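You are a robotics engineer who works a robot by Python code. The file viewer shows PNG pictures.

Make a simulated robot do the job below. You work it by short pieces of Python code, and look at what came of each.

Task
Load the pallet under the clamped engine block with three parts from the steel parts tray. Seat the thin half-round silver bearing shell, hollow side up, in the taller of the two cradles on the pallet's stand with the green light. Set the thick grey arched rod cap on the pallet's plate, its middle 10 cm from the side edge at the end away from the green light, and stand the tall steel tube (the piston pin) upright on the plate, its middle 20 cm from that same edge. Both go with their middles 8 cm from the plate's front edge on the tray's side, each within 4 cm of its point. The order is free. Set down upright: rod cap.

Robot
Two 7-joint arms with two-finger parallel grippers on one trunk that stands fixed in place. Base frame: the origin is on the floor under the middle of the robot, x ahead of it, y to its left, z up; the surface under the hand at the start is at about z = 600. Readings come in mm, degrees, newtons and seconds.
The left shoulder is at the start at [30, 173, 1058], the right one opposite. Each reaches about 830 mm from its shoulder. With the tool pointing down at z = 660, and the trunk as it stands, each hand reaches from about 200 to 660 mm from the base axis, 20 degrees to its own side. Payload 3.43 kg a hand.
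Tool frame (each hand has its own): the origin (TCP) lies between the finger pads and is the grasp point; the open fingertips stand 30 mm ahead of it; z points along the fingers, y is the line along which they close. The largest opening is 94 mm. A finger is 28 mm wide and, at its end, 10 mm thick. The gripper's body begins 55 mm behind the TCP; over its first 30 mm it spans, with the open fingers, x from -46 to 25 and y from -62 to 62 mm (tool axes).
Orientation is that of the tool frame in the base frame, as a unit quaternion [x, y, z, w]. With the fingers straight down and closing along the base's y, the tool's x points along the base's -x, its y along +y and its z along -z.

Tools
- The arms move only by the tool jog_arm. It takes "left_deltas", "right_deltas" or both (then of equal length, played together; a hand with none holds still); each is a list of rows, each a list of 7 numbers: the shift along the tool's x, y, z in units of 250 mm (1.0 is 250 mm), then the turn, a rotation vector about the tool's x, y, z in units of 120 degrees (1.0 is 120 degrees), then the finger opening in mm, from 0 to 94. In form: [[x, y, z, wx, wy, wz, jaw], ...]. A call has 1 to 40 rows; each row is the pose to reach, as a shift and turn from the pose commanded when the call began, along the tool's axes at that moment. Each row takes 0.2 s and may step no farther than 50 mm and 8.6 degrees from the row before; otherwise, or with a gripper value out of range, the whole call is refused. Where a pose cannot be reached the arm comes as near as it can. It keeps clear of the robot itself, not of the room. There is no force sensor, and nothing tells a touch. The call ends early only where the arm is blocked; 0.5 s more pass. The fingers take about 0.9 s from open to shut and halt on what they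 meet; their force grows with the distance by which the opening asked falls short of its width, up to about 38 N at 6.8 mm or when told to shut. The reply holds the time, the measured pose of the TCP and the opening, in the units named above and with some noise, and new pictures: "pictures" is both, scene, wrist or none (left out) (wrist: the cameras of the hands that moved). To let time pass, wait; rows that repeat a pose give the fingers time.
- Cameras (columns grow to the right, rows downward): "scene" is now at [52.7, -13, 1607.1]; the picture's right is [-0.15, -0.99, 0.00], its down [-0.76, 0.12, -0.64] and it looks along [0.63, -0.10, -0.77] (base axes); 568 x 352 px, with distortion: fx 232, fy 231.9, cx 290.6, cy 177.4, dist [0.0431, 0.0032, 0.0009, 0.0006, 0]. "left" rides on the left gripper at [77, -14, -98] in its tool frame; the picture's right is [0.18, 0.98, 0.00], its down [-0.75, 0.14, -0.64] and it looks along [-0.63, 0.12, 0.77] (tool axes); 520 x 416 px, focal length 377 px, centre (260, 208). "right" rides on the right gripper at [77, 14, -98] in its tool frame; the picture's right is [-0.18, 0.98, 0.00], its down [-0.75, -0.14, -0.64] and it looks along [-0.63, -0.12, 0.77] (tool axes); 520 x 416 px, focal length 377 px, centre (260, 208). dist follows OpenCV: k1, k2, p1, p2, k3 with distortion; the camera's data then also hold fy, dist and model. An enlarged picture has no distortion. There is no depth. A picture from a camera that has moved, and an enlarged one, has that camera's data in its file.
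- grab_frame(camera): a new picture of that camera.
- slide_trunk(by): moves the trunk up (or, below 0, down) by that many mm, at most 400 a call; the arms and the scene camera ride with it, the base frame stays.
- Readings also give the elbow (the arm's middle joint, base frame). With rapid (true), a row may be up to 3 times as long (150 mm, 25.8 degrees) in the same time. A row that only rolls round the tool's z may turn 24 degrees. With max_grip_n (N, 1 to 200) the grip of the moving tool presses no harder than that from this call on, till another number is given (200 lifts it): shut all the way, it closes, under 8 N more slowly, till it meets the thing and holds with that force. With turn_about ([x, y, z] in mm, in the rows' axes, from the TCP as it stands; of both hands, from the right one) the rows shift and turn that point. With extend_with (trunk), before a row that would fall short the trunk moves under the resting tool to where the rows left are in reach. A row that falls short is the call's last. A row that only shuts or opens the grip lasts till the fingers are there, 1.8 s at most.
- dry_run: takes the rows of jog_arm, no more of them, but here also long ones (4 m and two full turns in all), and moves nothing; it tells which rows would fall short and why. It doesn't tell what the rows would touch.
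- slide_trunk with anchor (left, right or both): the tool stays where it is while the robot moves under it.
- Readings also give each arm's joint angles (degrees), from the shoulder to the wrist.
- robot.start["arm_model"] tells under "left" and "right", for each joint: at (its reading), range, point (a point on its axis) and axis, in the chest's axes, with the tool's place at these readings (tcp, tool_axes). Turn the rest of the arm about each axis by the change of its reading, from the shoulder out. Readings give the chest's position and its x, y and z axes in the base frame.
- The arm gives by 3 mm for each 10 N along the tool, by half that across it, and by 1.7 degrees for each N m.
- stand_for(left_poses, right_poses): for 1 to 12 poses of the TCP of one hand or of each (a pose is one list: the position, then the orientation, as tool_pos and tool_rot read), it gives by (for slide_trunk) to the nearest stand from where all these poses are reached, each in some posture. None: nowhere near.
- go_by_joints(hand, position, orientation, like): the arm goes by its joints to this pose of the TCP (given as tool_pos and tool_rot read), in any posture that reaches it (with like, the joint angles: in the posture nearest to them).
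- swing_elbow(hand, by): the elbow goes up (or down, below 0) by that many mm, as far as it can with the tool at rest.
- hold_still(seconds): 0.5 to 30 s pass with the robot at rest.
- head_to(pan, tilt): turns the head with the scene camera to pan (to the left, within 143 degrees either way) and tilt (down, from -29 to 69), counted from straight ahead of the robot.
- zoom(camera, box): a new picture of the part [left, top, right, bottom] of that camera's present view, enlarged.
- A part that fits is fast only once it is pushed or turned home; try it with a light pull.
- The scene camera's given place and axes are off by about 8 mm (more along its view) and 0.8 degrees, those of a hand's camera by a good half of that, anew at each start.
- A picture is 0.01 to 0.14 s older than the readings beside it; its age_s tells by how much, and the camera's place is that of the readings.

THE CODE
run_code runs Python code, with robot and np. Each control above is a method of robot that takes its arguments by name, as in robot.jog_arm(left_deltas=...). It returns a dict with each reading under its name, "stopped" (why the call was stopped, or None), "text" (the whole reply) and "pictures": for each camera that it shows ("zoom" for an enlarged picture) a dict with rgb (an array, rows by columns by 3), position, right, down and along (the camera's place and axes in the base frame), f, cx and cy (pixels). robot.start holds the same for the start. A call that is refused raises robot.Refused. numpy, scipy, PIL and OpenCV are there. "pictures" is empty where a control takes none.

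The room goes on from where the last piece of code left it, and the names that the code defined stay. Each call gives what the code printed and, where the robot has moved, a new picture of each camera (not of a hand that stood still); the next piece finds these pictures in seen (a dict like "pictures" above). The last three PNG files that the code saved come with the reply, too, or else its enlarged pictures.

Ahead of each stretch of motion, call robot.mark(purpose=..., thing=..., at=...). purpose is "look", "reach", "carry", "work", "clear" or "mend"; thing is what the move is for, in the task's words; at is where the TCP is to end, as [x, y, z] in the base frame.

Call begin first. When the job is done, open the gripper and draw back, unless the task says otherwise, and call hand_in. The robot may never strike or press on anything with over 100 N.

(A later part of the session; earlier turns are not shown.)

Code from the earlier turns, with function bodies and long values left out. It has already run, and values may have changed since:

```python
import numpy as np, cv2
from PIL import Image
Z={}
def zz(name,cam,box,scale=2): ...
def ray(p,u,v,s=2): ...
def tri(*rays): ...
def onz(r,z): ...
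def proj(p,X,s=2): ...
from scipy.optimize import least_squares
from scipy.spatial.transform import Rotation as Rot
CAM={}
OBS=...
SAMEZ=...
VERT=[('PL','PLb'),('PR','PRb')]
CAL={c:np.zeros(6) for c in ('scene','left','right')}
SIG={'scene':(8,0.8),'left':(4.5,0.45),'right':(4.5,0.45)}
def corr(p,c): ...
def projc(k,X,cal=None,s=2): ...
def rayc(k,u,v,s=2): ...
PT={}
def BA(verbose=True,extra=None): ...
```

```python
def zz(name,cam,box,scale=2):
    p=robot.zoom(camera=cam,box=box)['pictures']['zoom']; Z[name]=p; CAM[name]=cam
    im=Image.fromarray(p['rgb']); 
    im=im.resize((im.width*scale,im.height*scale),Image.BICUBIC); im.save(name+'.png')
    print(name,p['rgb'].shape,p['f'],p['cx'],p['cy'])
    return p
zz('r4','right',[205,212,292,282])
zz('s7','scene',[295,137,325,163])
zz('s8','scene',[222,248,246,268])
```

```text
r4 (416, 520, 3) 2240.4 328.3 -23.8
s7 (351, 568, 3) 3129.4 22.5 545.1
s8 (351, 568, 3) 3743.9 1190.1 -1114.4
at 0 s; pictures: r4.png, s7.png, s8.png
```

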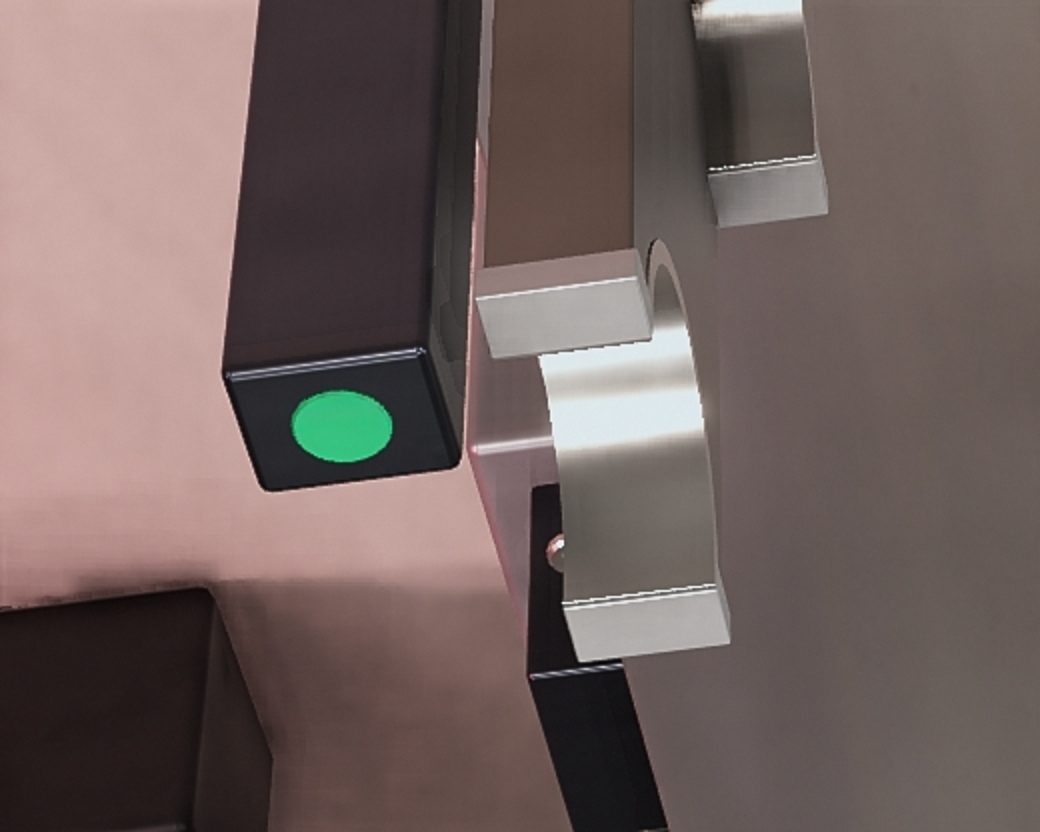

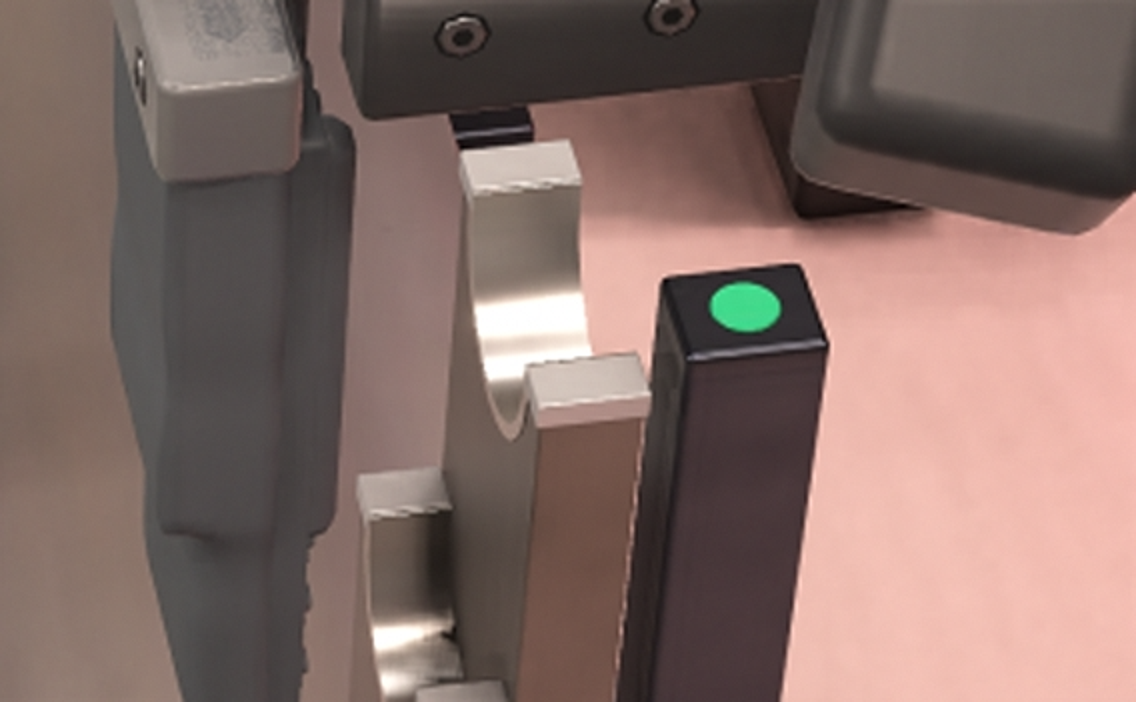

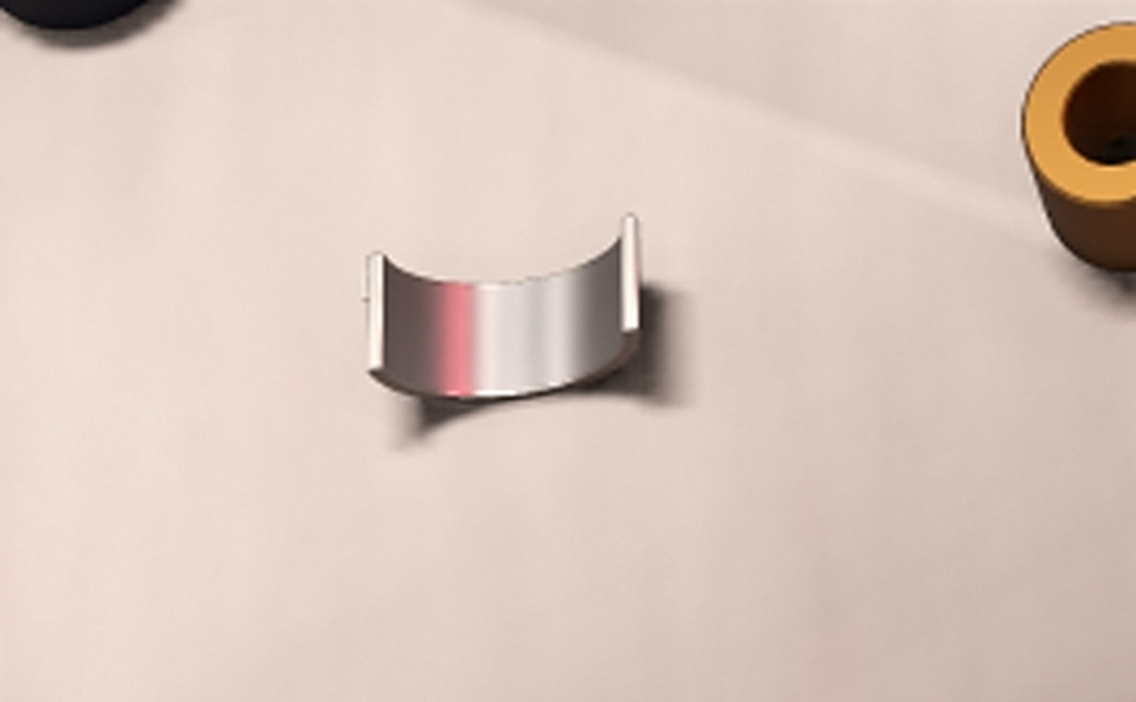

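```python
OBS.update({
'bNLb':[('s1',492,536),('r1',438,181)],'bNLt':[('s1',494,493),('r1',438,226)],
'bNRb':[('s1',671,516),('r1',209,215)],'bNRt':[('s1',676,475),('r1',205,264)],
'gNLb':[('s1',618,475),('r1',281,259)],'gNRb':[('s1',669,470),('r1',213,267)],
'gNL':[('s7',686,352),('r4',426,349)],'gNR':[('s7',829,338),('r4',224,376)],
'gFL':[('s7',662,278),('r4',461,466)],'gFR':[('s7',802,263),('r4',263,492)],
'cNLb':[('s1',561,481),('r1',355,247)],'cNRb':[('s1',601,477),('r1',301,253)],
'cNL':[('s7',538,428),('r4',634,250)],'cNR':[('s7',643,418),('r4',485,268)],
'h1L':[('s7',533,402),('r4',642,277)],'h1R':[('s7',651,389),('r4',475,300)],
'h2L':[('s7',525,367),('r4',653,337)],'h2R':[('s7',637,353),('r4',494,359)],
'h3L':[('s7',467,190),('r4',717,585)],'h3R':[('s7',581,179),('r4',562,604)],
'h4L':[('s7',459,151),('r4',731,643)],'h4R':[('s7',570,140),('r4',579,662)],
})
SAMEZ+=[('bNLb','PR'),('bNRb','PR'),('bNLt','bNRt'),('gNLb','bNRt'),('gNRb','bNRt'),('cNLb','bNRt'),('cNRb','bNRt'),('gNL','gNR'),('gFL','gNL'),('gFR','gNL'),('green','gNL'),('cNL','cNR')]+[('hornN',h) for h in ['h1L','h1R','h2L','h2R','h3L','h3R','h4L','h4R']]
VERT+=[('bNLb','bNLt'),('bNRb','bNRt'),('gNLb','gNL'),('gNRb','gNR'),('cNLb','cNL'),('cNRb','cNR')]
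BA(False)
for n in OBS: print(n,PT[n].round(1),[tuple((projc(k,PT[n])-[u,v]).round(0)) for k,u,v in OBS[n]])
print(CAL)
for z in (622,):
    print('shell',[onz(rayc('s8',u,v),z) for u,v in [(369,254),(369,372),(384,372),(638,214),(638,329),(623,329)]])
print('shell floor',[onz(rayc('s8',u,v),605) for u,v in [(500,283),(500,396)]])
print('cap',[onz(rayc('s3',u,v),618) for u,v in [(581,301),(647,292),(610,522),(679,512),(605,484),(674,473)]],[onz(rayc('s3',u,v),604) for u,v in [(614,546),(680,534)]])
print('bush',onz(rayc('s3',283,291),630),onz(rayc('s3',292,356),604))
print('pin foot',onz(rayc('s2',620,239),604), onz(rayc('l1',521,53),604))
# finger in tool frame
st=robot.start
Rt=Rot.from_quat(st['right_tool_rot']).as_matrix(); pt=np.array(st['right_tool_pos'])
def fing(k,u,v,y=47):
    o,d=rayc(k,u,v); o=Rt.T@(o-pt); d=Rt.T@d
    return (o+d*(y-o[1])/d[1]).round(1)
print([fing('r2',372,510),fing('r3',367,200),fing('r3',425,335),fing('r3',415,372),fing('r3',428,110),fing('r3',690,650)])
```

```text
railA [658.3  59.5 767.5] [(1.0, -0.0), (0.0, -0.0), (0.0, 0.0)]
railB [658.8 269.9 767.5] [(0.0, -1.0), (0.0, -0.0)]
joint [646.2  99.  686.4] [(1.0, -2.0), (0.0, 0.0), (-0.0, -1.0)]
blkL [651.  229.1 603.3] [(1.0, -0.0), (0.0, 0.0), (0.0, -0.0)]
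blkR [651.1 170.8 603.3] [(-0.0, -1.0), (0.0, -1.0), (-0.0, 0.0)]
PL [676.5 354.3 801.7] [(-1.0, 1.0), (0.0, -0.0)]
PLb [676.3 354.6 771.5] [(0.0, 0.0), (-1.0, 1.0)]
PR [ 675.  -244.8  801.7] [(1.0, -1.0), (-1.0, -0.0)]
PRb [ 674.9 -245.   771.6] [(-1.0, 1.0), (1.0, 0.0)]
rodL [721.6  26.8 805.1] [(1.0, 1.0), (0.0, 0.0)]
rodR [706.3 -52.  805. ] [(1.0, -1.0), (0.0, -0.0)]
postFL [832.9 164.3 940.2] [(-0.0, -0.0), (-0.0, -0.0)]
postMR [892.5 -72.9 903.2] [(-0.0, 1.0), (-0.0, 0.0)]
lineend [975.8 -16.7 801.7] [(0.0, -0.0), (0.0, -0.0)]
green [ 717.2 -229.4  981.4] [(0.0, -0.0), (0.0, -0.0)]
scrN [ 715.6 -177.   832.2] [(0.0, 1.0), (0.0, 0.0)]
scrF [ 755.7 -177.2  832.2] [(1.0, 0.0), (0.0, 0.0)]
hornN [ 713.3 -205.3  974.1] [(0.0, 0.0), (0.0, 0.0)]
hornF [ 761.3 -205.3  974.1] [(0.0, 1.0), (0.0, 0.0)]
lowN [ 712.7 -190.1  907.6] [(1.0, 1.0), (1.0, 1.0)]
lowF [ 761.5 -190.3  907.6] [(-0.0, -0.0), (-0.0, -0.0)]
pintop [570.7 185.4 661.9] [(-0.0, 0.0), (-0.0, 0.0)]
ringL [555.5 229.3 616.5] [(-0.0, 2.0), (-0.0, 0.0)]
ringM [557.3 154.2 616.5] [(-0.0, -1.0), (0.0, -0.0)]
yellow [619.7 275.6 603.3] [(-1.0, 0.0), (-0.0, 0.0)]
bartop [737.8 -86.9 893.8] [(-0.0, -0.0), (-0.0, -0.0)]
bNLb [ 706.5 -171.1  801.7] [(1.0, 1.0), (-0.0, -0.0)]
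bNLt [ 706.4 -171.3  827. ] [(2.0, 2.0), (2.0, 1.0)]
bNRb [ 705.9 -241.3  801.6] [(-1.0, 0.0), (0.0, 0.0)]
bNRt [ 706.  -241.3  827. ] [(-0.0, -2.0), (-1.0, -1.0)]
gNLb [ 708.5 -218.8  827.1] [(-1.0, 0.0), (0.0, -0.0)]
gNRb [ 708.  -239.3  827. ] [(1.0, -0.0), (-1.0, 0.0)]
gNL [ 708.5 -218.6  981.4] [(1.0, 2.0), (-1.0, 3.0)]
gNR [ 708.  -239.5  981.5] [(-3.0, 2.0), (1.0, -0.0)]
gFL [ 725.5 -218.6  981.5] [(-2.0, -1.0), (-1.0, -1.0)]
gFR [ 725.5 -239.9  981.5] [(-2.0, -2.0), (-1.0, -1.0)]
cNLb [ 708.6 -196.9  827.1] [(-0.0, 1.0), (-1.0, 0.0)]
cNRb [ 708.1 -212.7  827. ] [(0.0, 1.0), (0.0, 1.0)]
cNL [ 708.6 -197.   970.4] [(-1.0, -3.0), (0.0, -1.0)]
cNR [ 708.1 -212.7  970.4] [(-1.0, -3.0), (-1.0, -2.0)]
h1L [ 709.3 -196.3  974.1] [(0.0, 2.0), (0.0, 1.0)]
h1R [ 709.3 -213.9  974.1] [(-1.0, 1.0), (-1.0, 1.0)]
h2L [ 717.7 -196.7  974.1] [(-1.0, -2.0), (-0.0, -1.0)]
h2R [ 717.9 -213.7  974.1] [(-1.0, -2.0), (-1.0, -1.0)]
h3L [ 756.9 -196.6  974.1] [(3.0, 1.0), (1.0, 0.0)]
h3R [ 756.7 -214.   974.1] [(0.0, 0.0), (0.0, 0.0)]
h4L [ 766.3 -196.8  974.1] [(-0.0, -1.0), (-0.0, -1.0)]
h4R [ 766.3 -214.1  974.1] [(-2.0, -2.0), (-1.0, -1.0)]
{'scene': array([ 1.13354506, -3.20123545, -1.60880828,  0.49568162,  0.35920936,  0.17843597]), 'left': array([-0.64066269, -0.89574557,  2.60026869,  0.01453623, -0.02964562,  0.06855379]), 'right': array([ 0.72454334, -0.15687219, -1.89689394,  0.04380636,  0.34208116, -0.08068371])}
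shell [array([493.6, 186.4, 622. ]), array([477.2, 186.2, 622. ]), array([476.9, 184.3, 622. ]), array([493.4, 150.5, 622. ]), array([477.3, 150.7, 622. ]), array([477.7, 152.7, 622. ])]
shell floor [array([494.1, 172.1, 605. ]), array([478.3, 172.1, 605. ])]
cap [array([479.8, -12.4, 618. ]), array([479.4, -34.7, 618. ]), array([405.6, -13.1, 618. ]), array([405.2, -35.3, 618. ]), array([417.9, -13. , 618. ]), array([417.8, -35.4, 618. ])] [array([402.7, -13.5, 604. ]), array([403.1, -35. , 604. ])]
bush [493.9  84.7 630. ] [482.4  85.6 604. ]
pin foot [562.6 186.4 604. ] [562.4 184.1 604. ]
[array([14.1, 47. , 25.3]), array([-13.2,  47. ,  24.9]), array([-13. ,  47. ,   6.7]), array([-18.6,  47. ,   8.9]), array([ 5.9, 47. ,  8.6]), array([  4.9,  47. , -39.8])]
at 0 s; pictures: none, as the robot has not moved
```

```python
zz('r5','right',[40,135,200,263])
zz('r6','right',[350,92,510,220])
zz('s9','scene',[85,140,185,200])
```

```text
r5 (416, 520, 3) 1225.2 715.0 237.2
r6 (416, 520, 3) 1225.2 -292.5 377.0
s9 (351, 568, 3) 1369.1 1180.6 218.8
at 0 s; pictures: r5.png, r6.png, s9.png
```

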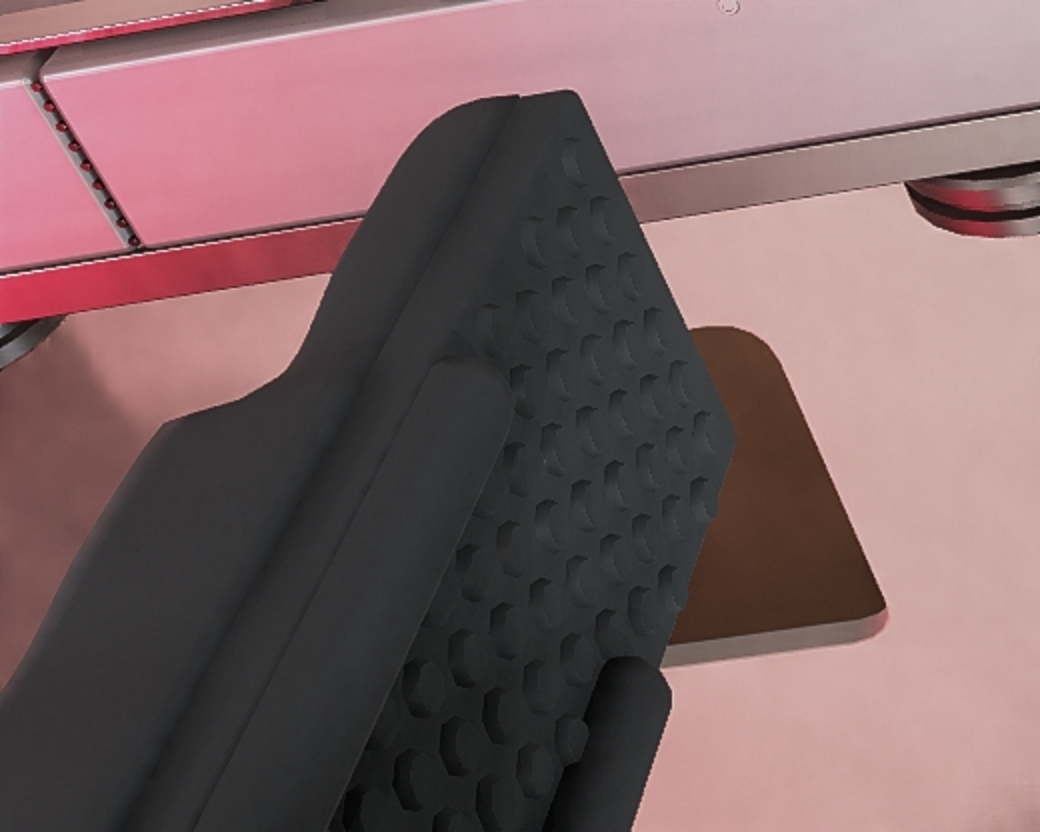

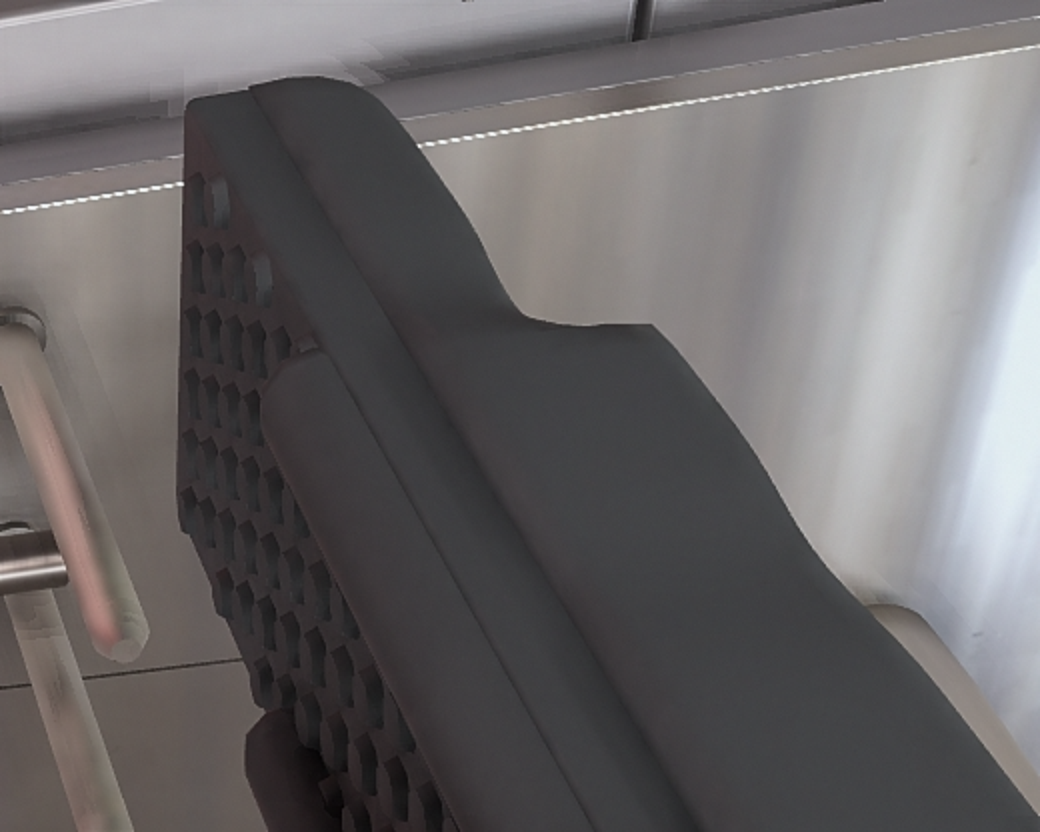

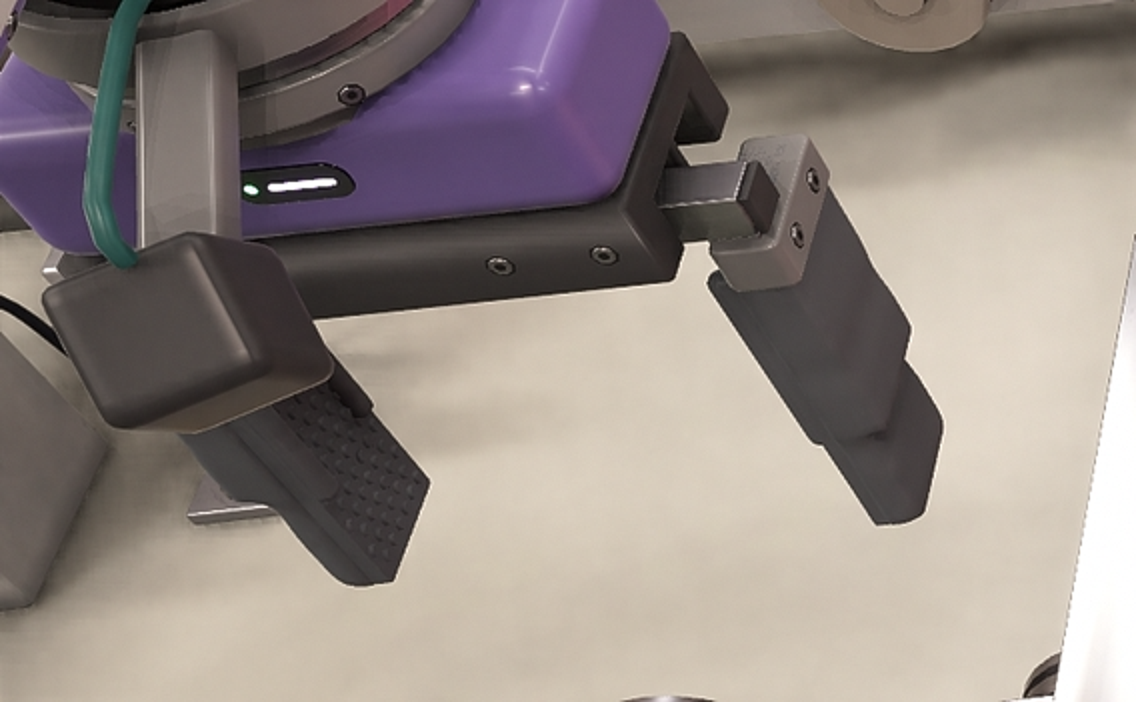

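```python
zz('l4','left',[340,135,500,263])
zz('l5','left',[20,92,180,220])
```

```text
l4 (416, 520, 3) 1225.2 -260.0 237.2
l5 (416, 520, 3) 1225.2 780.0 377.0
at 0 s; pictures: l4.png, l5.png
```

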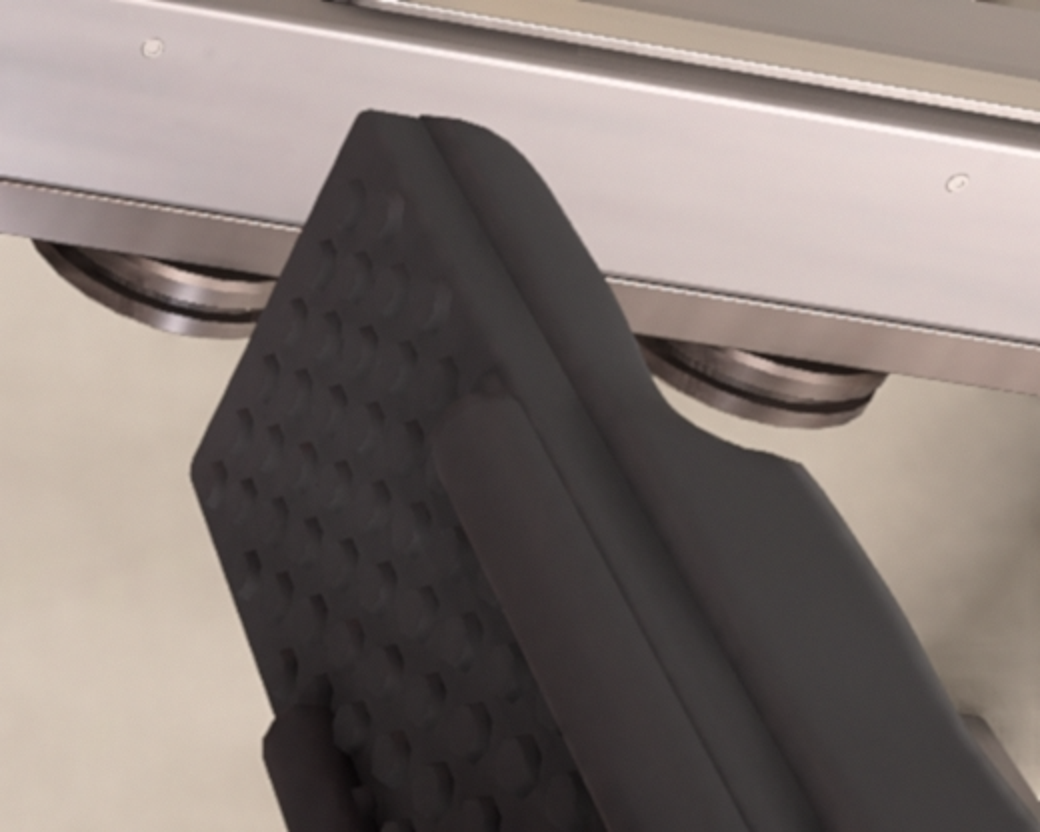

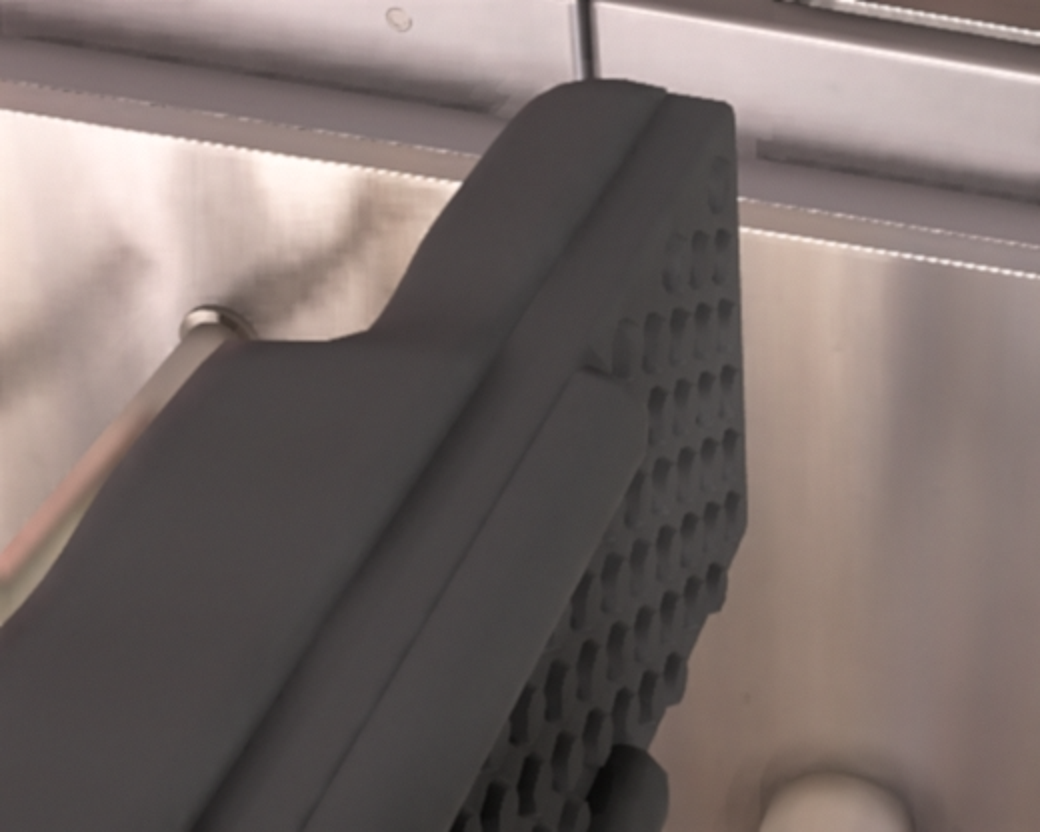

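```python
OBS.update({
'R+-':[('r5',577,89),('s1',899,291)],'R--':[('r5',738,437),('s1',867,209)],
'R++':[('r6',185,101),('s1',479,341)],'R-+':[('r6',176,517)],
'L++':[('l4',363,108),('s9',393,581)],'L-+':[('l4',189,470),('s9',431,483)],
'L+-':[('l5',735,102),('s9',877,523)],'L--':[('l5',748,525)],
})
TP={h:(np.array(st[n+'_tool_pos']),Rot.from_quat(st[n+'_tool_rot']).as_matrix()) for h,n in (('L','left'),('R','right'))}
FN=['R+-','R--','R++','R-+','L++','L-+','L+-','L--']
sg={'+':1,'-':-1}
for n in FN: PT[n]=TP[n[0]][0]+TP[n[0]][1]@np.array([13.5*sg[n[1]],48*sg[n[2]],29])
def floc(P): return np.array([TP[n[0]][1].T@(P[n]-TP[n[0]][0]) for n in FN])
S=np.array([[sg[n[1]],sg[n[2]],1] for n in FN])
def extra(cal,P):
    q=floc(P)*S; m=q.mean(0)
    return list(((q-m)/0.5).ravel())+[(m[0]-13.5)/0.7,(m[1]-48)/1.0,(m[2]-29.5)/0.7]
BA(False,extra)
print(floc(PT).round(1)); print({k:v.round(2) for k,v in CAL.items()})
for n in OBS: print(n,PT[n].round(1),[tuple((projc(k,PT[n])-[u,v]).round(0)) for k,u,v in OBS[n]])
```

```text
[[ 13.8 -47.9  29.5]
 [-13.7 -48.   29.5]
 [ 13.9  48.   29.6]
 [-13.9  47.9  29.3]
 [ 13.7  48.   29.4]
 [-13.7  48.   29.5]
 [ 13.6 -48.   29.4]
 [-13.8 -48.   29.4]]
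{'scene': array([ 1.58, -2.62, -3.69,  0.44,  0.36, -0.04]), 'left': array([-0.77, -3.82,  2.38,  0.05,  0.06, -0.07]), 'right': array([ 0.34, -1.4 , -3.44,  0.03,  0.34, -0.29])}
railA [656.3  59.4 766. ] [(1.0, 0.0), (0.0, -0.0), (0.0, 0.0)]
railB [656.  269.9 766. ] [(0.0, -1.0), (0.0, -0.0)]
joint [644.1  98.8 684.6] [(0.0, -2.0), (0.0, 0.0), (-0.0, -1.0)]
blkL [648.4 228.9 601.2] [(1.0, -0.0), (0.0, 0.0), (-0.0, -0.0)]
blkR [648.8 170.5 601.2] [(-1.0, -1.0), (0.0, -1.0), (-0.0, 0.0)]
PL [672.8 354.1 801.1] [(-1.0, 0.0), (0.0, -0.0)]
PLb [672.7 354.4 770.9] [(0.0, -0.0), (-1.0, 0.0)]
PR [ 673.9 -245.5  801.1] [(1.0, -1.0), (-1.0, -0.0)]
PRb [ 673.8 -245.7  770.9] [(-1.0, 1.0), (1.0, 0.0)]
rodL [719.8  26.9 803.5] [(0.0, 1.0), (-0.0, 1.0)]
rodR [705.1 -52.  803.4] [(0.0, -1.0), (0.0, -0.0)]
postFL [830.2 165.  938.9] [(0.0, 1.0), (0.0, 0.0)]
postMR [890.9 -72.3 902.8] [(-0.0, 0.0), (-0.0, 0.0)]
lineend [973.9 -16.1 801.1] [(0.0, -1.0), (0.0, -0.0)]
green [ 716.2 -229.5  981.2] [(0.0, 0.0), (0.0, 0.0)]
scrN [ 714.4 -177.3  831.6] [(0.0, 1.0), (0.0, 0.0)]
scrF [ 754.6 -177.4  831.5] [(1.0, -0.0), (0.0, -0.0)]
hornN [ 712.2 -205.4  973.8] [(0.0, 0.0), (0.0, 0.0)]
hornF [ 760.3 -205.2  973.8] [(0.0, 1.0), (0.0, 0.0)]
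lowN [ 711.5 -190.3  907.2] [(1.0, 1.0), (1.0, 1.0)]
lowF [ 760.3 -190.3  907.2] [(-0.0, -1.0), (-0.0, -0.0)]
pintop [568.4 184.9 659.8] [(0.0, -0.0), (0.0, -0.0)]
ringL [553.  228.8 614.1] [(-0.0, 1.0), (-0.0, 0.0)]
ringM [555.1 153.6 614. ] [(-0.0, -1.0), (0.0, -0.0)]
yellow [617.  275.3 601.2] [(-1.0, -0.0), (-0.0, -0.0)]
bartop [736.2 -86.9 893.4] [(-0.0, -0.0), (-0.0, -0.0)]
bNLb [ 705.1 -171.5  801.1] [(1.0, 1.0), (-0.0, -0.0)]
bNLt [ 705.  -171.6  826.4] [(2.0, 2.0), (2.0, 1.0)]
bNRb [ 704.9 -241.9  801. ] [(-1.0, 0.0), (0.0, 0.0)]
bNRt [ 704.9 -241.8  826.5] [(-0.0, -2.0), (-1.0, -1.0)]
gNLb [ 707.4 -219.1  826.6] [(-2.0, 0.0), (1.0, -0.0)]
gNRb [ 707.  -239.7  826.4] [(0.0, -0.0), (-0.0, 0.0)]
gNL [ 707.4 -218.8  981.2] [(2.0, 2.0), (-2.0, 3.0)]
gNR [ 707.1 -239.8  981.3] [(-2.0, 3.0), (-0.0, 0.0)]
gFL [ 724.5 -218.6  981.2] [(-1.0, -1.0), (-1.0, -1.0)]
gFR [ 724.6 -240.   981.2] [(-2.0, -1.0), (-1.0, -1.0)]
cNLb [ 707.4 -197.2  826.5] [(-1.0, 1.0), (-0.0, 0.0)]
cNRb [ 706.9 -213.   826.5] [(0.0, 1.0), (1.0, 1.0)]
cNL [ 707.4 -197.1  970.1] [(0.0, -3.0), (-1.0, -1.0)]
cNR [ 707.  -212.9  970.2] [(-0.0, -2.0), (-1.0, -2.0)]
h1L [ 708.1 -196.3  973.8] [(0.0, 2.0), (0.0, 1.0)]
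h1R [ 708.2 -214.   973.8] [(-1.0, 2.0), (-0.0, 1.0)]
h2L [ 716.6 -196.7  973.8] [(-1.0, -2.0), (-0.0, -1.0)]
h2R [ 716.8 -213.7  973.8] [(-1.0, -1.0), (-1.0, -1.0)]
h3L [ 755.8 -196.5  973.8] [(3.0, 1.0), (1.0, 0.0)]
h3R [ 755.7 -213.9  973.8] [(1.0, 0.0), (0.0, 0.0)]
h4L [ 765.3 -196.7  973.8] [(-0.0, -1.0), (-0.0, -1.0)]
h4R [ 765.3 -214.   973.8] [(-1.0, -2.0), (-1.0, -1.0)]
R+- [ 457.7 -202.1 1177.9] [(-1.0, 1.0), (0.0, 0.0)]
R-- [ 485.2 -202.2 1177.9] [(-1.0, 0.0), (-1.0, -1.0)]
R++ [ 457.6 -106.3 1178. ] [(1.0, 1.0), (1.0, -2.0)]
R-+ [ 485.4 -106.3 1178.3] [(0.0, -4.0)]
L++ [ 457.2  331.3 1158. ] [(-1.0, 0.0), (-0.0, 1.0)]
L-+ [ 484.6  331.4 1157.9] [(-1.0, -1.0), (-0.0, -2.0)]
L+- [ 457.4  235.3 1157.8] [(0.0, 1.0), (0.0, 3.0)]
L-- [ 484.9  235.4 1157.8] [(1.0, -1.0)]
at 0 s; pictures: none, as the robot has not moved
```

```python
from scipy.spatial.transform import Slerp, RotationSpline
from scipy.interpolate import CubicSpline, PchipInterpolator
def ori(yaw,tilt):
    t=np.radians(tilt)
    R=np.array([[-np.cos(t),0,np.sin(t)],[0,1,0],[-np.sin(t),0,-np.cos(t)]])
    return Rot.from_euler('z',yaw,degrees=True)*Rot.from_matrix(R)
CMD={h:[np.array(st[h+'_tool_pos']),ori(0,0),94.0] for h in ('left','right')}
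def path(h,wps,vs=40.,ws=7.,ease=3,cur=None,nmin=2):
    """wps: list of (pos,rot,jaw); one smooth path through them, eased at both ends"""
    W=[cur or CMD[h]]+[[np.array(p,float),r,float(j)] for p,r,j in wps]
    t=[0]
    for a,b in zip(W[:-1],W[1:]):
        t.append(t[-1]+max(np.linalg.norm(b[0]-a[0])/vs,np.degrees((a[1].inv()*b[1]).magnitude())/ws,0.05))
    t=np.array(t)
    P=PchipInterpolator(t,np.array([w[0] for w in W])); J=PchipInterpolator(t,[w[2] for w in W])
    R0=W[0][1]; RV=PchipInterpolator(t,np.array([(R0.inv()*w[1]).as_rotvec() for w in W]))
    tt=np.linspace(0,t[-1],600); pp=P(tt); rr=Rot.from_rotvec(RV(tt))
    ds=np.maximum(np.linalg.norm(np.diff(pp,axis=0),axis=1)/vs,np.degrees((rr[:-1].inv()*rr[1:]).magnitude())/ws)+1e-9
    s=np.r_[0,np.cumsum(ds)]; L=s[-1]
    n=max(nmin,int(np.ceil(L+ease*0.75)))
    while True:
        k=np.arange(n); w=np.minimum(1,np.minimum((k+1)/(ease*0.6+1),(n-k)/(ease+1)))
        if (w/w.sum()*L).max()<=1.02: break
        n+=1
    ti=np.interp(np.cumsum(w)/w.sum()*L,s,tt)
    return [[P(x),R0*Rot.from_rotvec(RV(x)),float(np.clip(J(x),0,94))] for x in ti]
def rows(h,poses,cur=None):
    p0,R0,_=cur or CMD[h]
    return [[float(v) for v in np.r_[R0.inv().apply(p-p0)/250,np.degrees((R0.inv()*r).as_rotvec())/120,j]] for p,r,j in poses]
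LAST={}
def show(r):
    print('t',r['time'],'stopped',r['stopped'],'chest',r['chest position'])
    for h in ('left','right'):
        R=Rot.from_quat(r[h+'_tool_rot'])
        print(h,r[h+'_tool_pos'],'err',(np.array(r[h+'_tool_pos'])-CMD[h][0]).round(1),np.degrees((CMD[h][1].inv()*R).as_rotvec()).round(2),'gap',r[h+'_finger_gap'],'q',r[h+'_joint angles'],'elb',r[h+'_elbow'])
def run(h,poses,**kw):
    r=robot.jog_arm(**{h+'_deltas':rows(h,poses)},**kw)
    CMD[h]=list(poses[-1]); LAST['r']=r; show(r)
    if r['stopped']: print(r['text'])
    return r
def dry(h,poses):
    r=robot.dry_run(**{h+'_deltas':rows(h,poses)}); print(len(poses),r['text'])
sh=[onz(rayc('s8',u,v),620.5) for u,v in [(369,254),(369,372),(638,214),(638,329)]]
print(sh); C0=np.mean(sh,0); print(C0)
TH=40; SH=np.array([13.4,0,9.0])
Rg=ori(90,TH); G=C0-Rg.apply(SH); pre=G-Rg.apply([0,0,60])+[0,0,30]
Rp=ori(0,TH); Cc=np.array([736.2,-205.2,972.5]); Pp=Cc-Rp.apply(SH)
print(G,pre,Pp)
p1=path('right',[(pre,Rg,40)])
dry('right',p1)
dry('right',[[pre,Rg,40],[G,Rg,40],[G+[0,-20,150],Rg,40],[np.array([560,-100,1000.]),ori(25,TH),40],[Pp+[-40,0,70],Rp,40],[Pp+[0,0,30],Rp,40],[Pp,Rp,40]])
```

```text
[array([490.7, 185.6, 620.5]), array([474.2, 185.4, 620.5]), array([490.6, 149.6, 620.5]), array([474.5, 149.8, 620.5])]
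[482.5 167.6 620.5]
[482.5        172.07990705 636.00775396] [482.5        133.51265047 711.97042055] [ 740.67990705 -205.2         988.00775396]
17 every row is in reach
7 every row is in reach
at 0 s; pictures: scene
```

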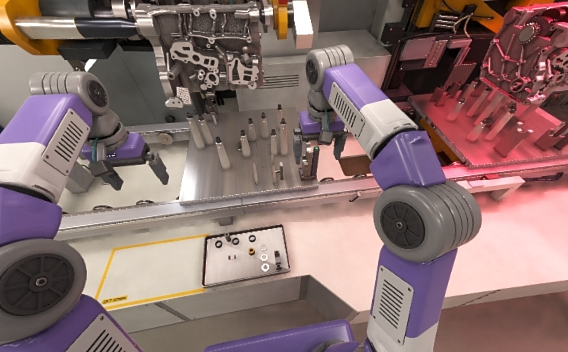

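```python
robot.mark(purpose='reach',thing='bearing shell',at=[float(v) for v in G])
r=run('right',p1)
```

```text
t 4.1 stopped None chest [-0.6, 0.9, 1058.9]
left [471.0, 283.2, 1187.3] err [ 0.  -0.1  0. ] [-0.11  0.   -0.11] gap 94.0 q [0.1, 20.9, 2.4, 63.8, -21.0, 95.6, 0.2] elb [179.2, 271.6, 1330.1]
right [482.7, 134.7, 708.7] err [ 0.2  1.2 -3.3] [0.13 0.08 0.12] gap 40.1 q [7.3, 84.5, 29.2, 79.6, -27.8, 20.1, -67.3] elb [354.0, -196.2, 1050.8]
at 4 s; pictures: scene, right
```

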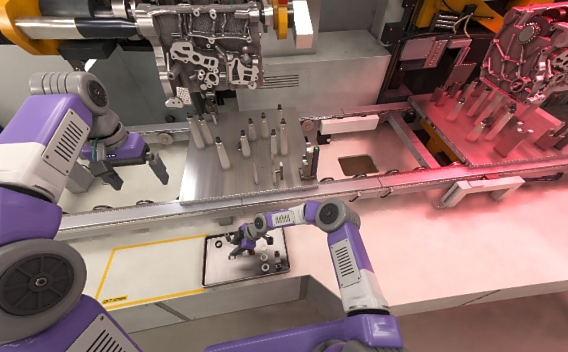

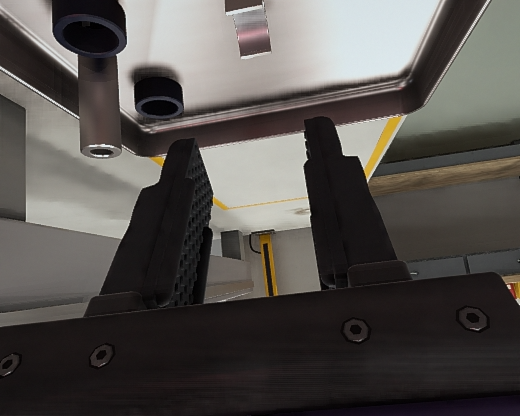

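```python
for i in range(5):
    g=robot.grab_frame(camera='right'); p=g['pictures']['right']; print(p['position'],p['along'],g.get('right_tool_pos'),g.get('right_tool_rot'))
zz('r7','right',[200,0,300,80])
zz('r8','right',[20,0,220,165])
zz('s10','scene',[292,135,328,185])
```

```text
[467.3  13.4 734.9] [ 0.1229  0.9756 -0.182 ] None None
[467.3  13.4 734.9] [ 0.1229  0.9756 -0.182 ] None None
[467.3  13.4 734.9] [ 0.1229  0.9756 -0.182 ] None None
[467.3  13.4 734.9] [ 0.1229  0.9756 -0.182 ] None None
[467.3  13.4 734.9] [ 0.1229  0.9756 -0.182 ] None None
r7 (416, 520, 3) 1960.4 312.0 1081.6
r8 (416, 520, 3) 950.5 613.0 524.4
s10 (351, 568, 3) 1629.1 147.8 297.6
at 4 s; pictures: r7.png, r8.png, s10.png
```

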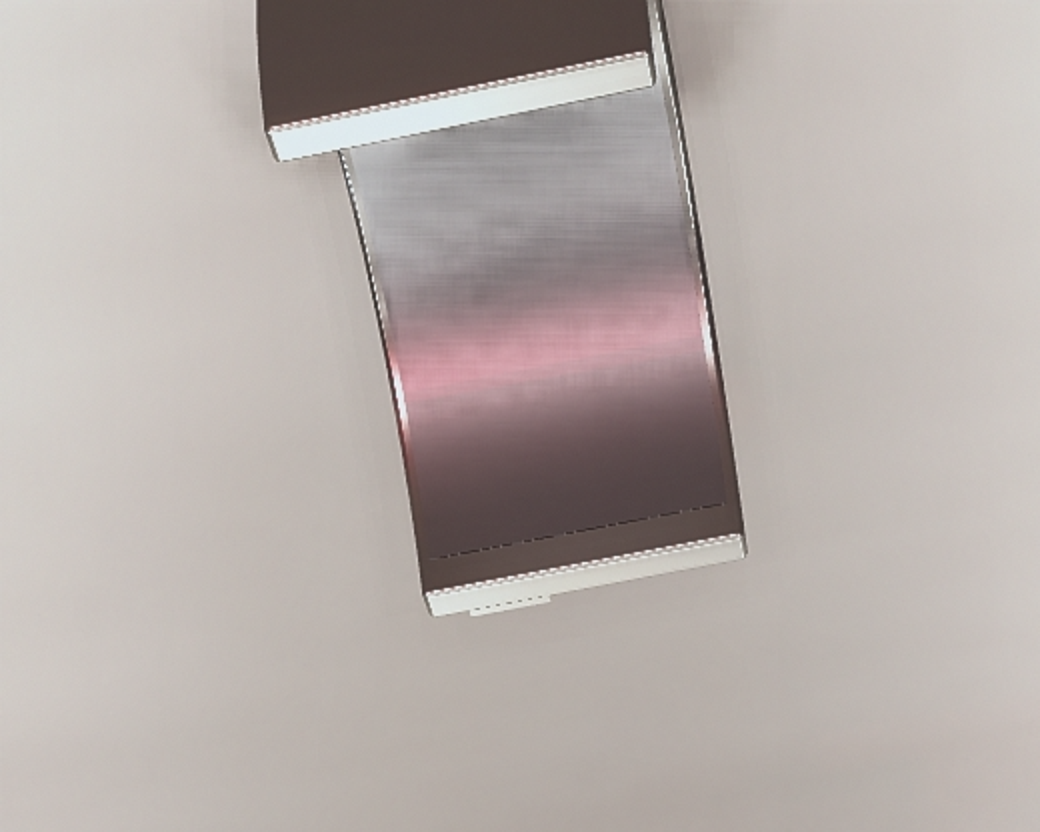

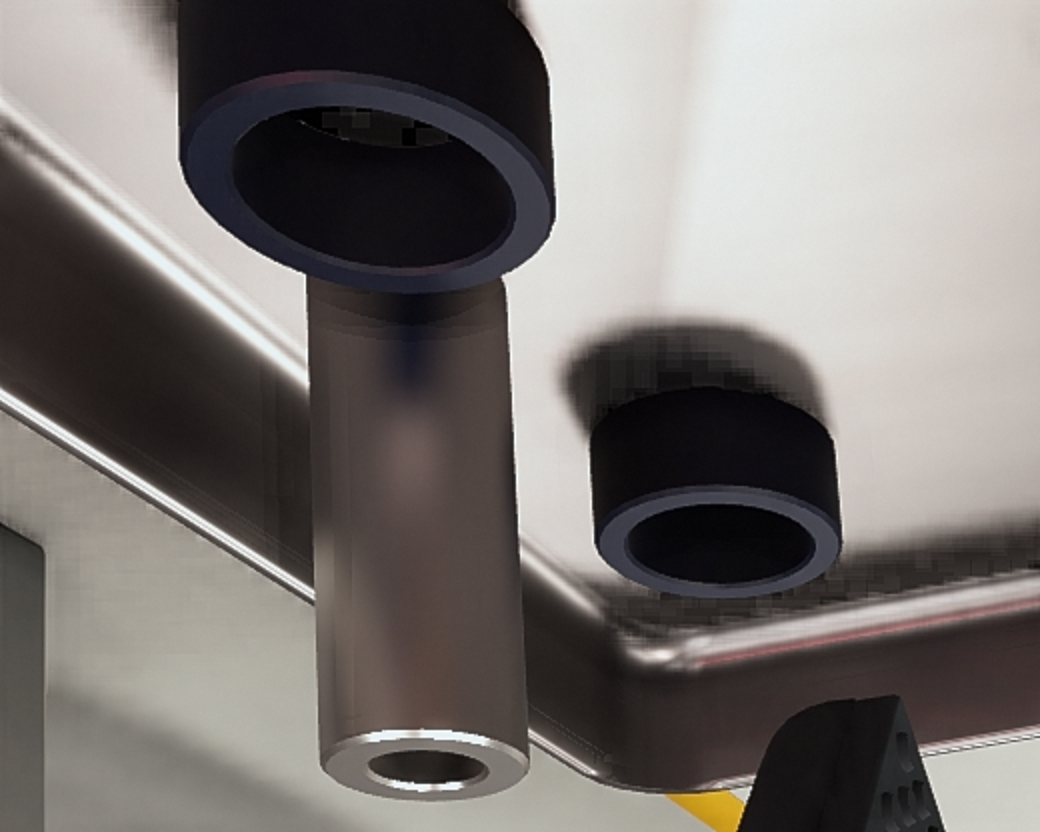

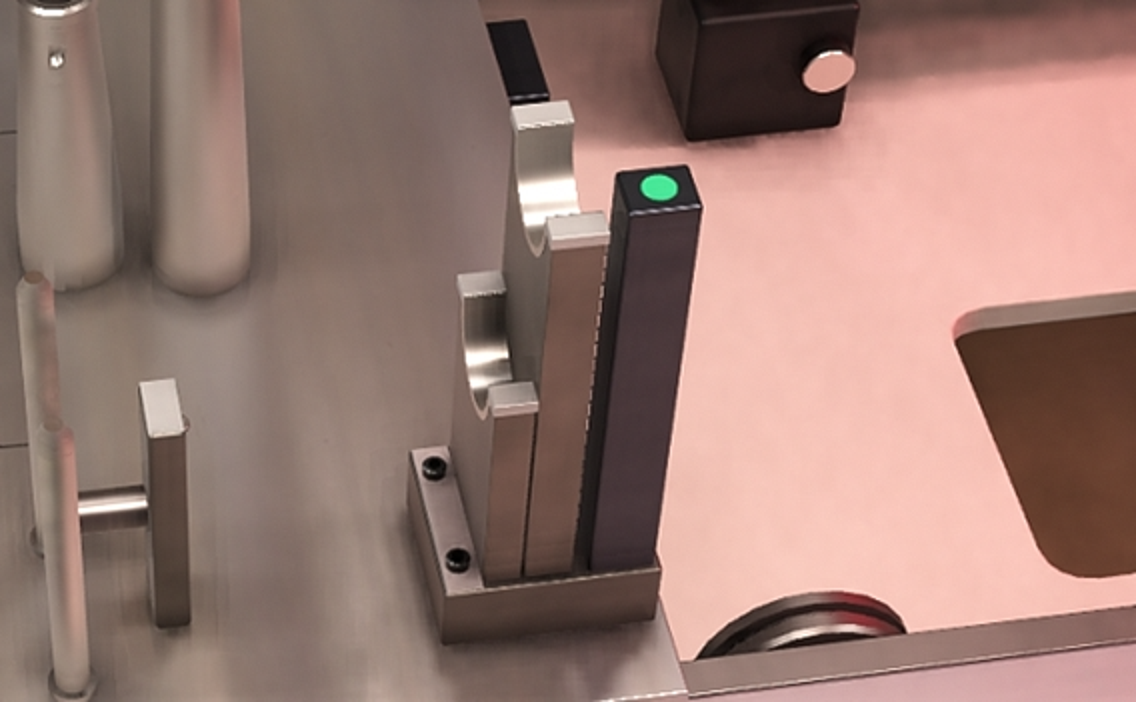

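```python
OBS.update({'sA':[('s8',369,254),('r7',432,617)],'sB':[('s8',369,372),('r7',747,557)],'sC':[('s8',638,214),('r7',267,129)],'sD':[('s8',638,329),('r7',648,51)]})
OBS['pintop'].append(('r8',426,767));OBS['ringM'].append(('r8',372,187));OBS['ringL'].append(('r8',719,543))
BA(False,extra)
print({k:v.round(2) for k,v in CAL.items()})
for n in ['sA','sB','sC','sD','pintop','ringM','ringL','blkL','PL','PR','h2L','h3R','gFL']: print(n,PT[n].round(1),[tuple((projc(k,PT[n])-[u,v]).round(0)) for k,u,v in OBS[n]])
def fk(h,q,chest):
    m=robot.start['arm_model'][h]; p=np.array(m['tcp'],float); R=np.array(m['tool_axes'],float).T
    for i in range(6,-1,-1):
        a=np.array(m['axis'][i]);a=a/np.linalg.norm(a); o=np.array(m['point'][i]); Ri=Rot.from_rotvec(a*np.radians(q[i]-m['at'][i])).as_matrix()
        p=o+Ri@(p-o); R=Ri@R
    return p+np.array(chest),R
print(fk('right',r['right_joint angles'],r['chest position']))
```

```text
{'scene': array([ 1.94, -3.91, -3.6 ,  0.32,  0.33, -0.05]), 'left': array([-0.71, -3.34,  2.04,  0.23,  0.04, -0.08]), 'right': array([ 0.15, -0.97, -3.73,  0.18,  0.4 , -0.31])}
sA [488.1 185.3 622.8] [(1.0, 2.0), (-1.0, 1.0)]
sB [472.2 185.2 622.7] [(-0.0, -1.0), (0.0, -0.0)]
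sC [488.1 149.4 622.8] [(1.0, 2.0), (-1.0, 0.0)]
sD [472.4 149.6 622.5] [(0.0, 1.0), (-0.0, 0.0)]
pintop [566.4 184.7 660.9] [(1.0, 0.0), (0.0, 0.0), (0.0, 0.0)]
ringM [552.  153.7 618.2] [(-2.0, -2.0), (-0.0, -1.0), (-1.0, 1.0)]
ringL [550.2 228.5 618.4] [(-2.0, -0.0), (-0.0, 0.0), (0.0, -1.0)]
blkL [645.6 228.5 603.5] [(1.0, -0.0), (0.0, 0.0), (-0.0, -0.0)]
PL [670.6 353.5 802.4] [(-1.0, 0.0), (1.0, -0.0)]
PR [ 671.8 -244.6  802.4] [(1.0, -1.0), (-1.0, -0.0)]
h2L [ 714.7 -196.1  974.7] [(-1.0, -2.0), (-0.0, -1.0)]
h3R [ 753.6 -213.2  974.7] [(0.0, 1.0), (0.0, 0.0)]
gFL [ 722.2 -217.8  982.4] [(-1.0, -1.0), (-1.0, -1.0)]
(array([482.50511319, 135.56036688, 710.38964446]), array([[-0.00251569, -0.99999036,  0.00360709],
       [-0.76697268,  0.00424405,  0.64166575],
       [-0.64167483, -0.00115231, -0.76697594]]))
at 4 s; pictures: none, as the robot has not moved
```

```python
REF={'right':'r1','left':'l1'}
def vtool(k):
    """tool pose as the camera fit sees it, at the time of picture k"""
    h=CAM[k]; o0,R0=corr(Z[REF[h]],CAL[h]); p0,T0=TP[h[0].upper()]
    o,R=corr(Z[k],CAL[h]); D=R@R0.T
    return o+D@(p0-o0), Rot.from_matrix(D@T0)
vp,vr=vtool('r7'); print(vp,np.degrees((CMD['right'][1].inv()*vr).as_rotvec()))
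C0=np.mean([PT[n] for n in ['sA','sB','sC','sD']],0); print(C0)
off=vp-CMD['right'][0]; print('off',off)
G=C0-Rg.apply(SH); print(G)
tips=[G+Rg.apply([x,0,29.5]) for x in (13.8,-13.8)]; print(tips)
```

```text
[483.08402774 134.67556907 710.41509007] [0.10611355 0.12656842 0.08294473]
[480.18402307 167.38730843 622.71639428]
off [ 0.58402774  1.1629186  -1.55533048]
[480.18402307 171.86721548 638.22414824]
[array([480.18402307, 180.25803665, 606.75536816]), array([480.18402307, 201.40086328, 624.49630618])]
at 4 s; pictures: none, as the robot has not moved
```

```python
robot.mark(purpose='reach',thing='bearing shell',at=[float(v) for v in G])
p2=path('right',[(G-off,Rg,34)],vs=25,ease=3)
r=run('right',p2)
zz('r9','right',[160,80,360,240])
vp,vr=vtool('r9'); print(vp,G,np.degrees((Rg.inv()*vr).as_rotvec()))
print([projc('r9',PT[n]).round(0) for n in ['sA','sB','sC','sD']])
```

```text
t 5.6 stopped None chest [-0.7, 1.0, 1058.9]
left [470.9, 283.3, 1187.3] err [-0.1  0.   0. ] [-0.11  0.   -0.11] gap 94.0 q [0.1, 20.9, 2.4, 63.8, -21.0, 95.6, 0.2] elb [179.2, 271.6, 1330.1]
right [478.8, 172.1, 636.3] err [-0.8  1.4 -3.5] [-0.28  0.08 -0.07] gap 35.2 q [4.4, 98.9, 30.3, 64.1, -28.9, 21.7, -71.4] elb [343.5, -151.7, 983.9]
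r9 (416, 520, 3) 980.2 260.0 332.8
[479.88069395 172.40009093 639.54587313] [480.18402307 171.86721548 638.22414824] [-0.3665938   0.13213711 -0.14357171]
[array([383., 485.]), array([596., 451.]), array([256., 318.]), array([533., 271.])]
at 6 s; pictures: scene, right, r9.png
```

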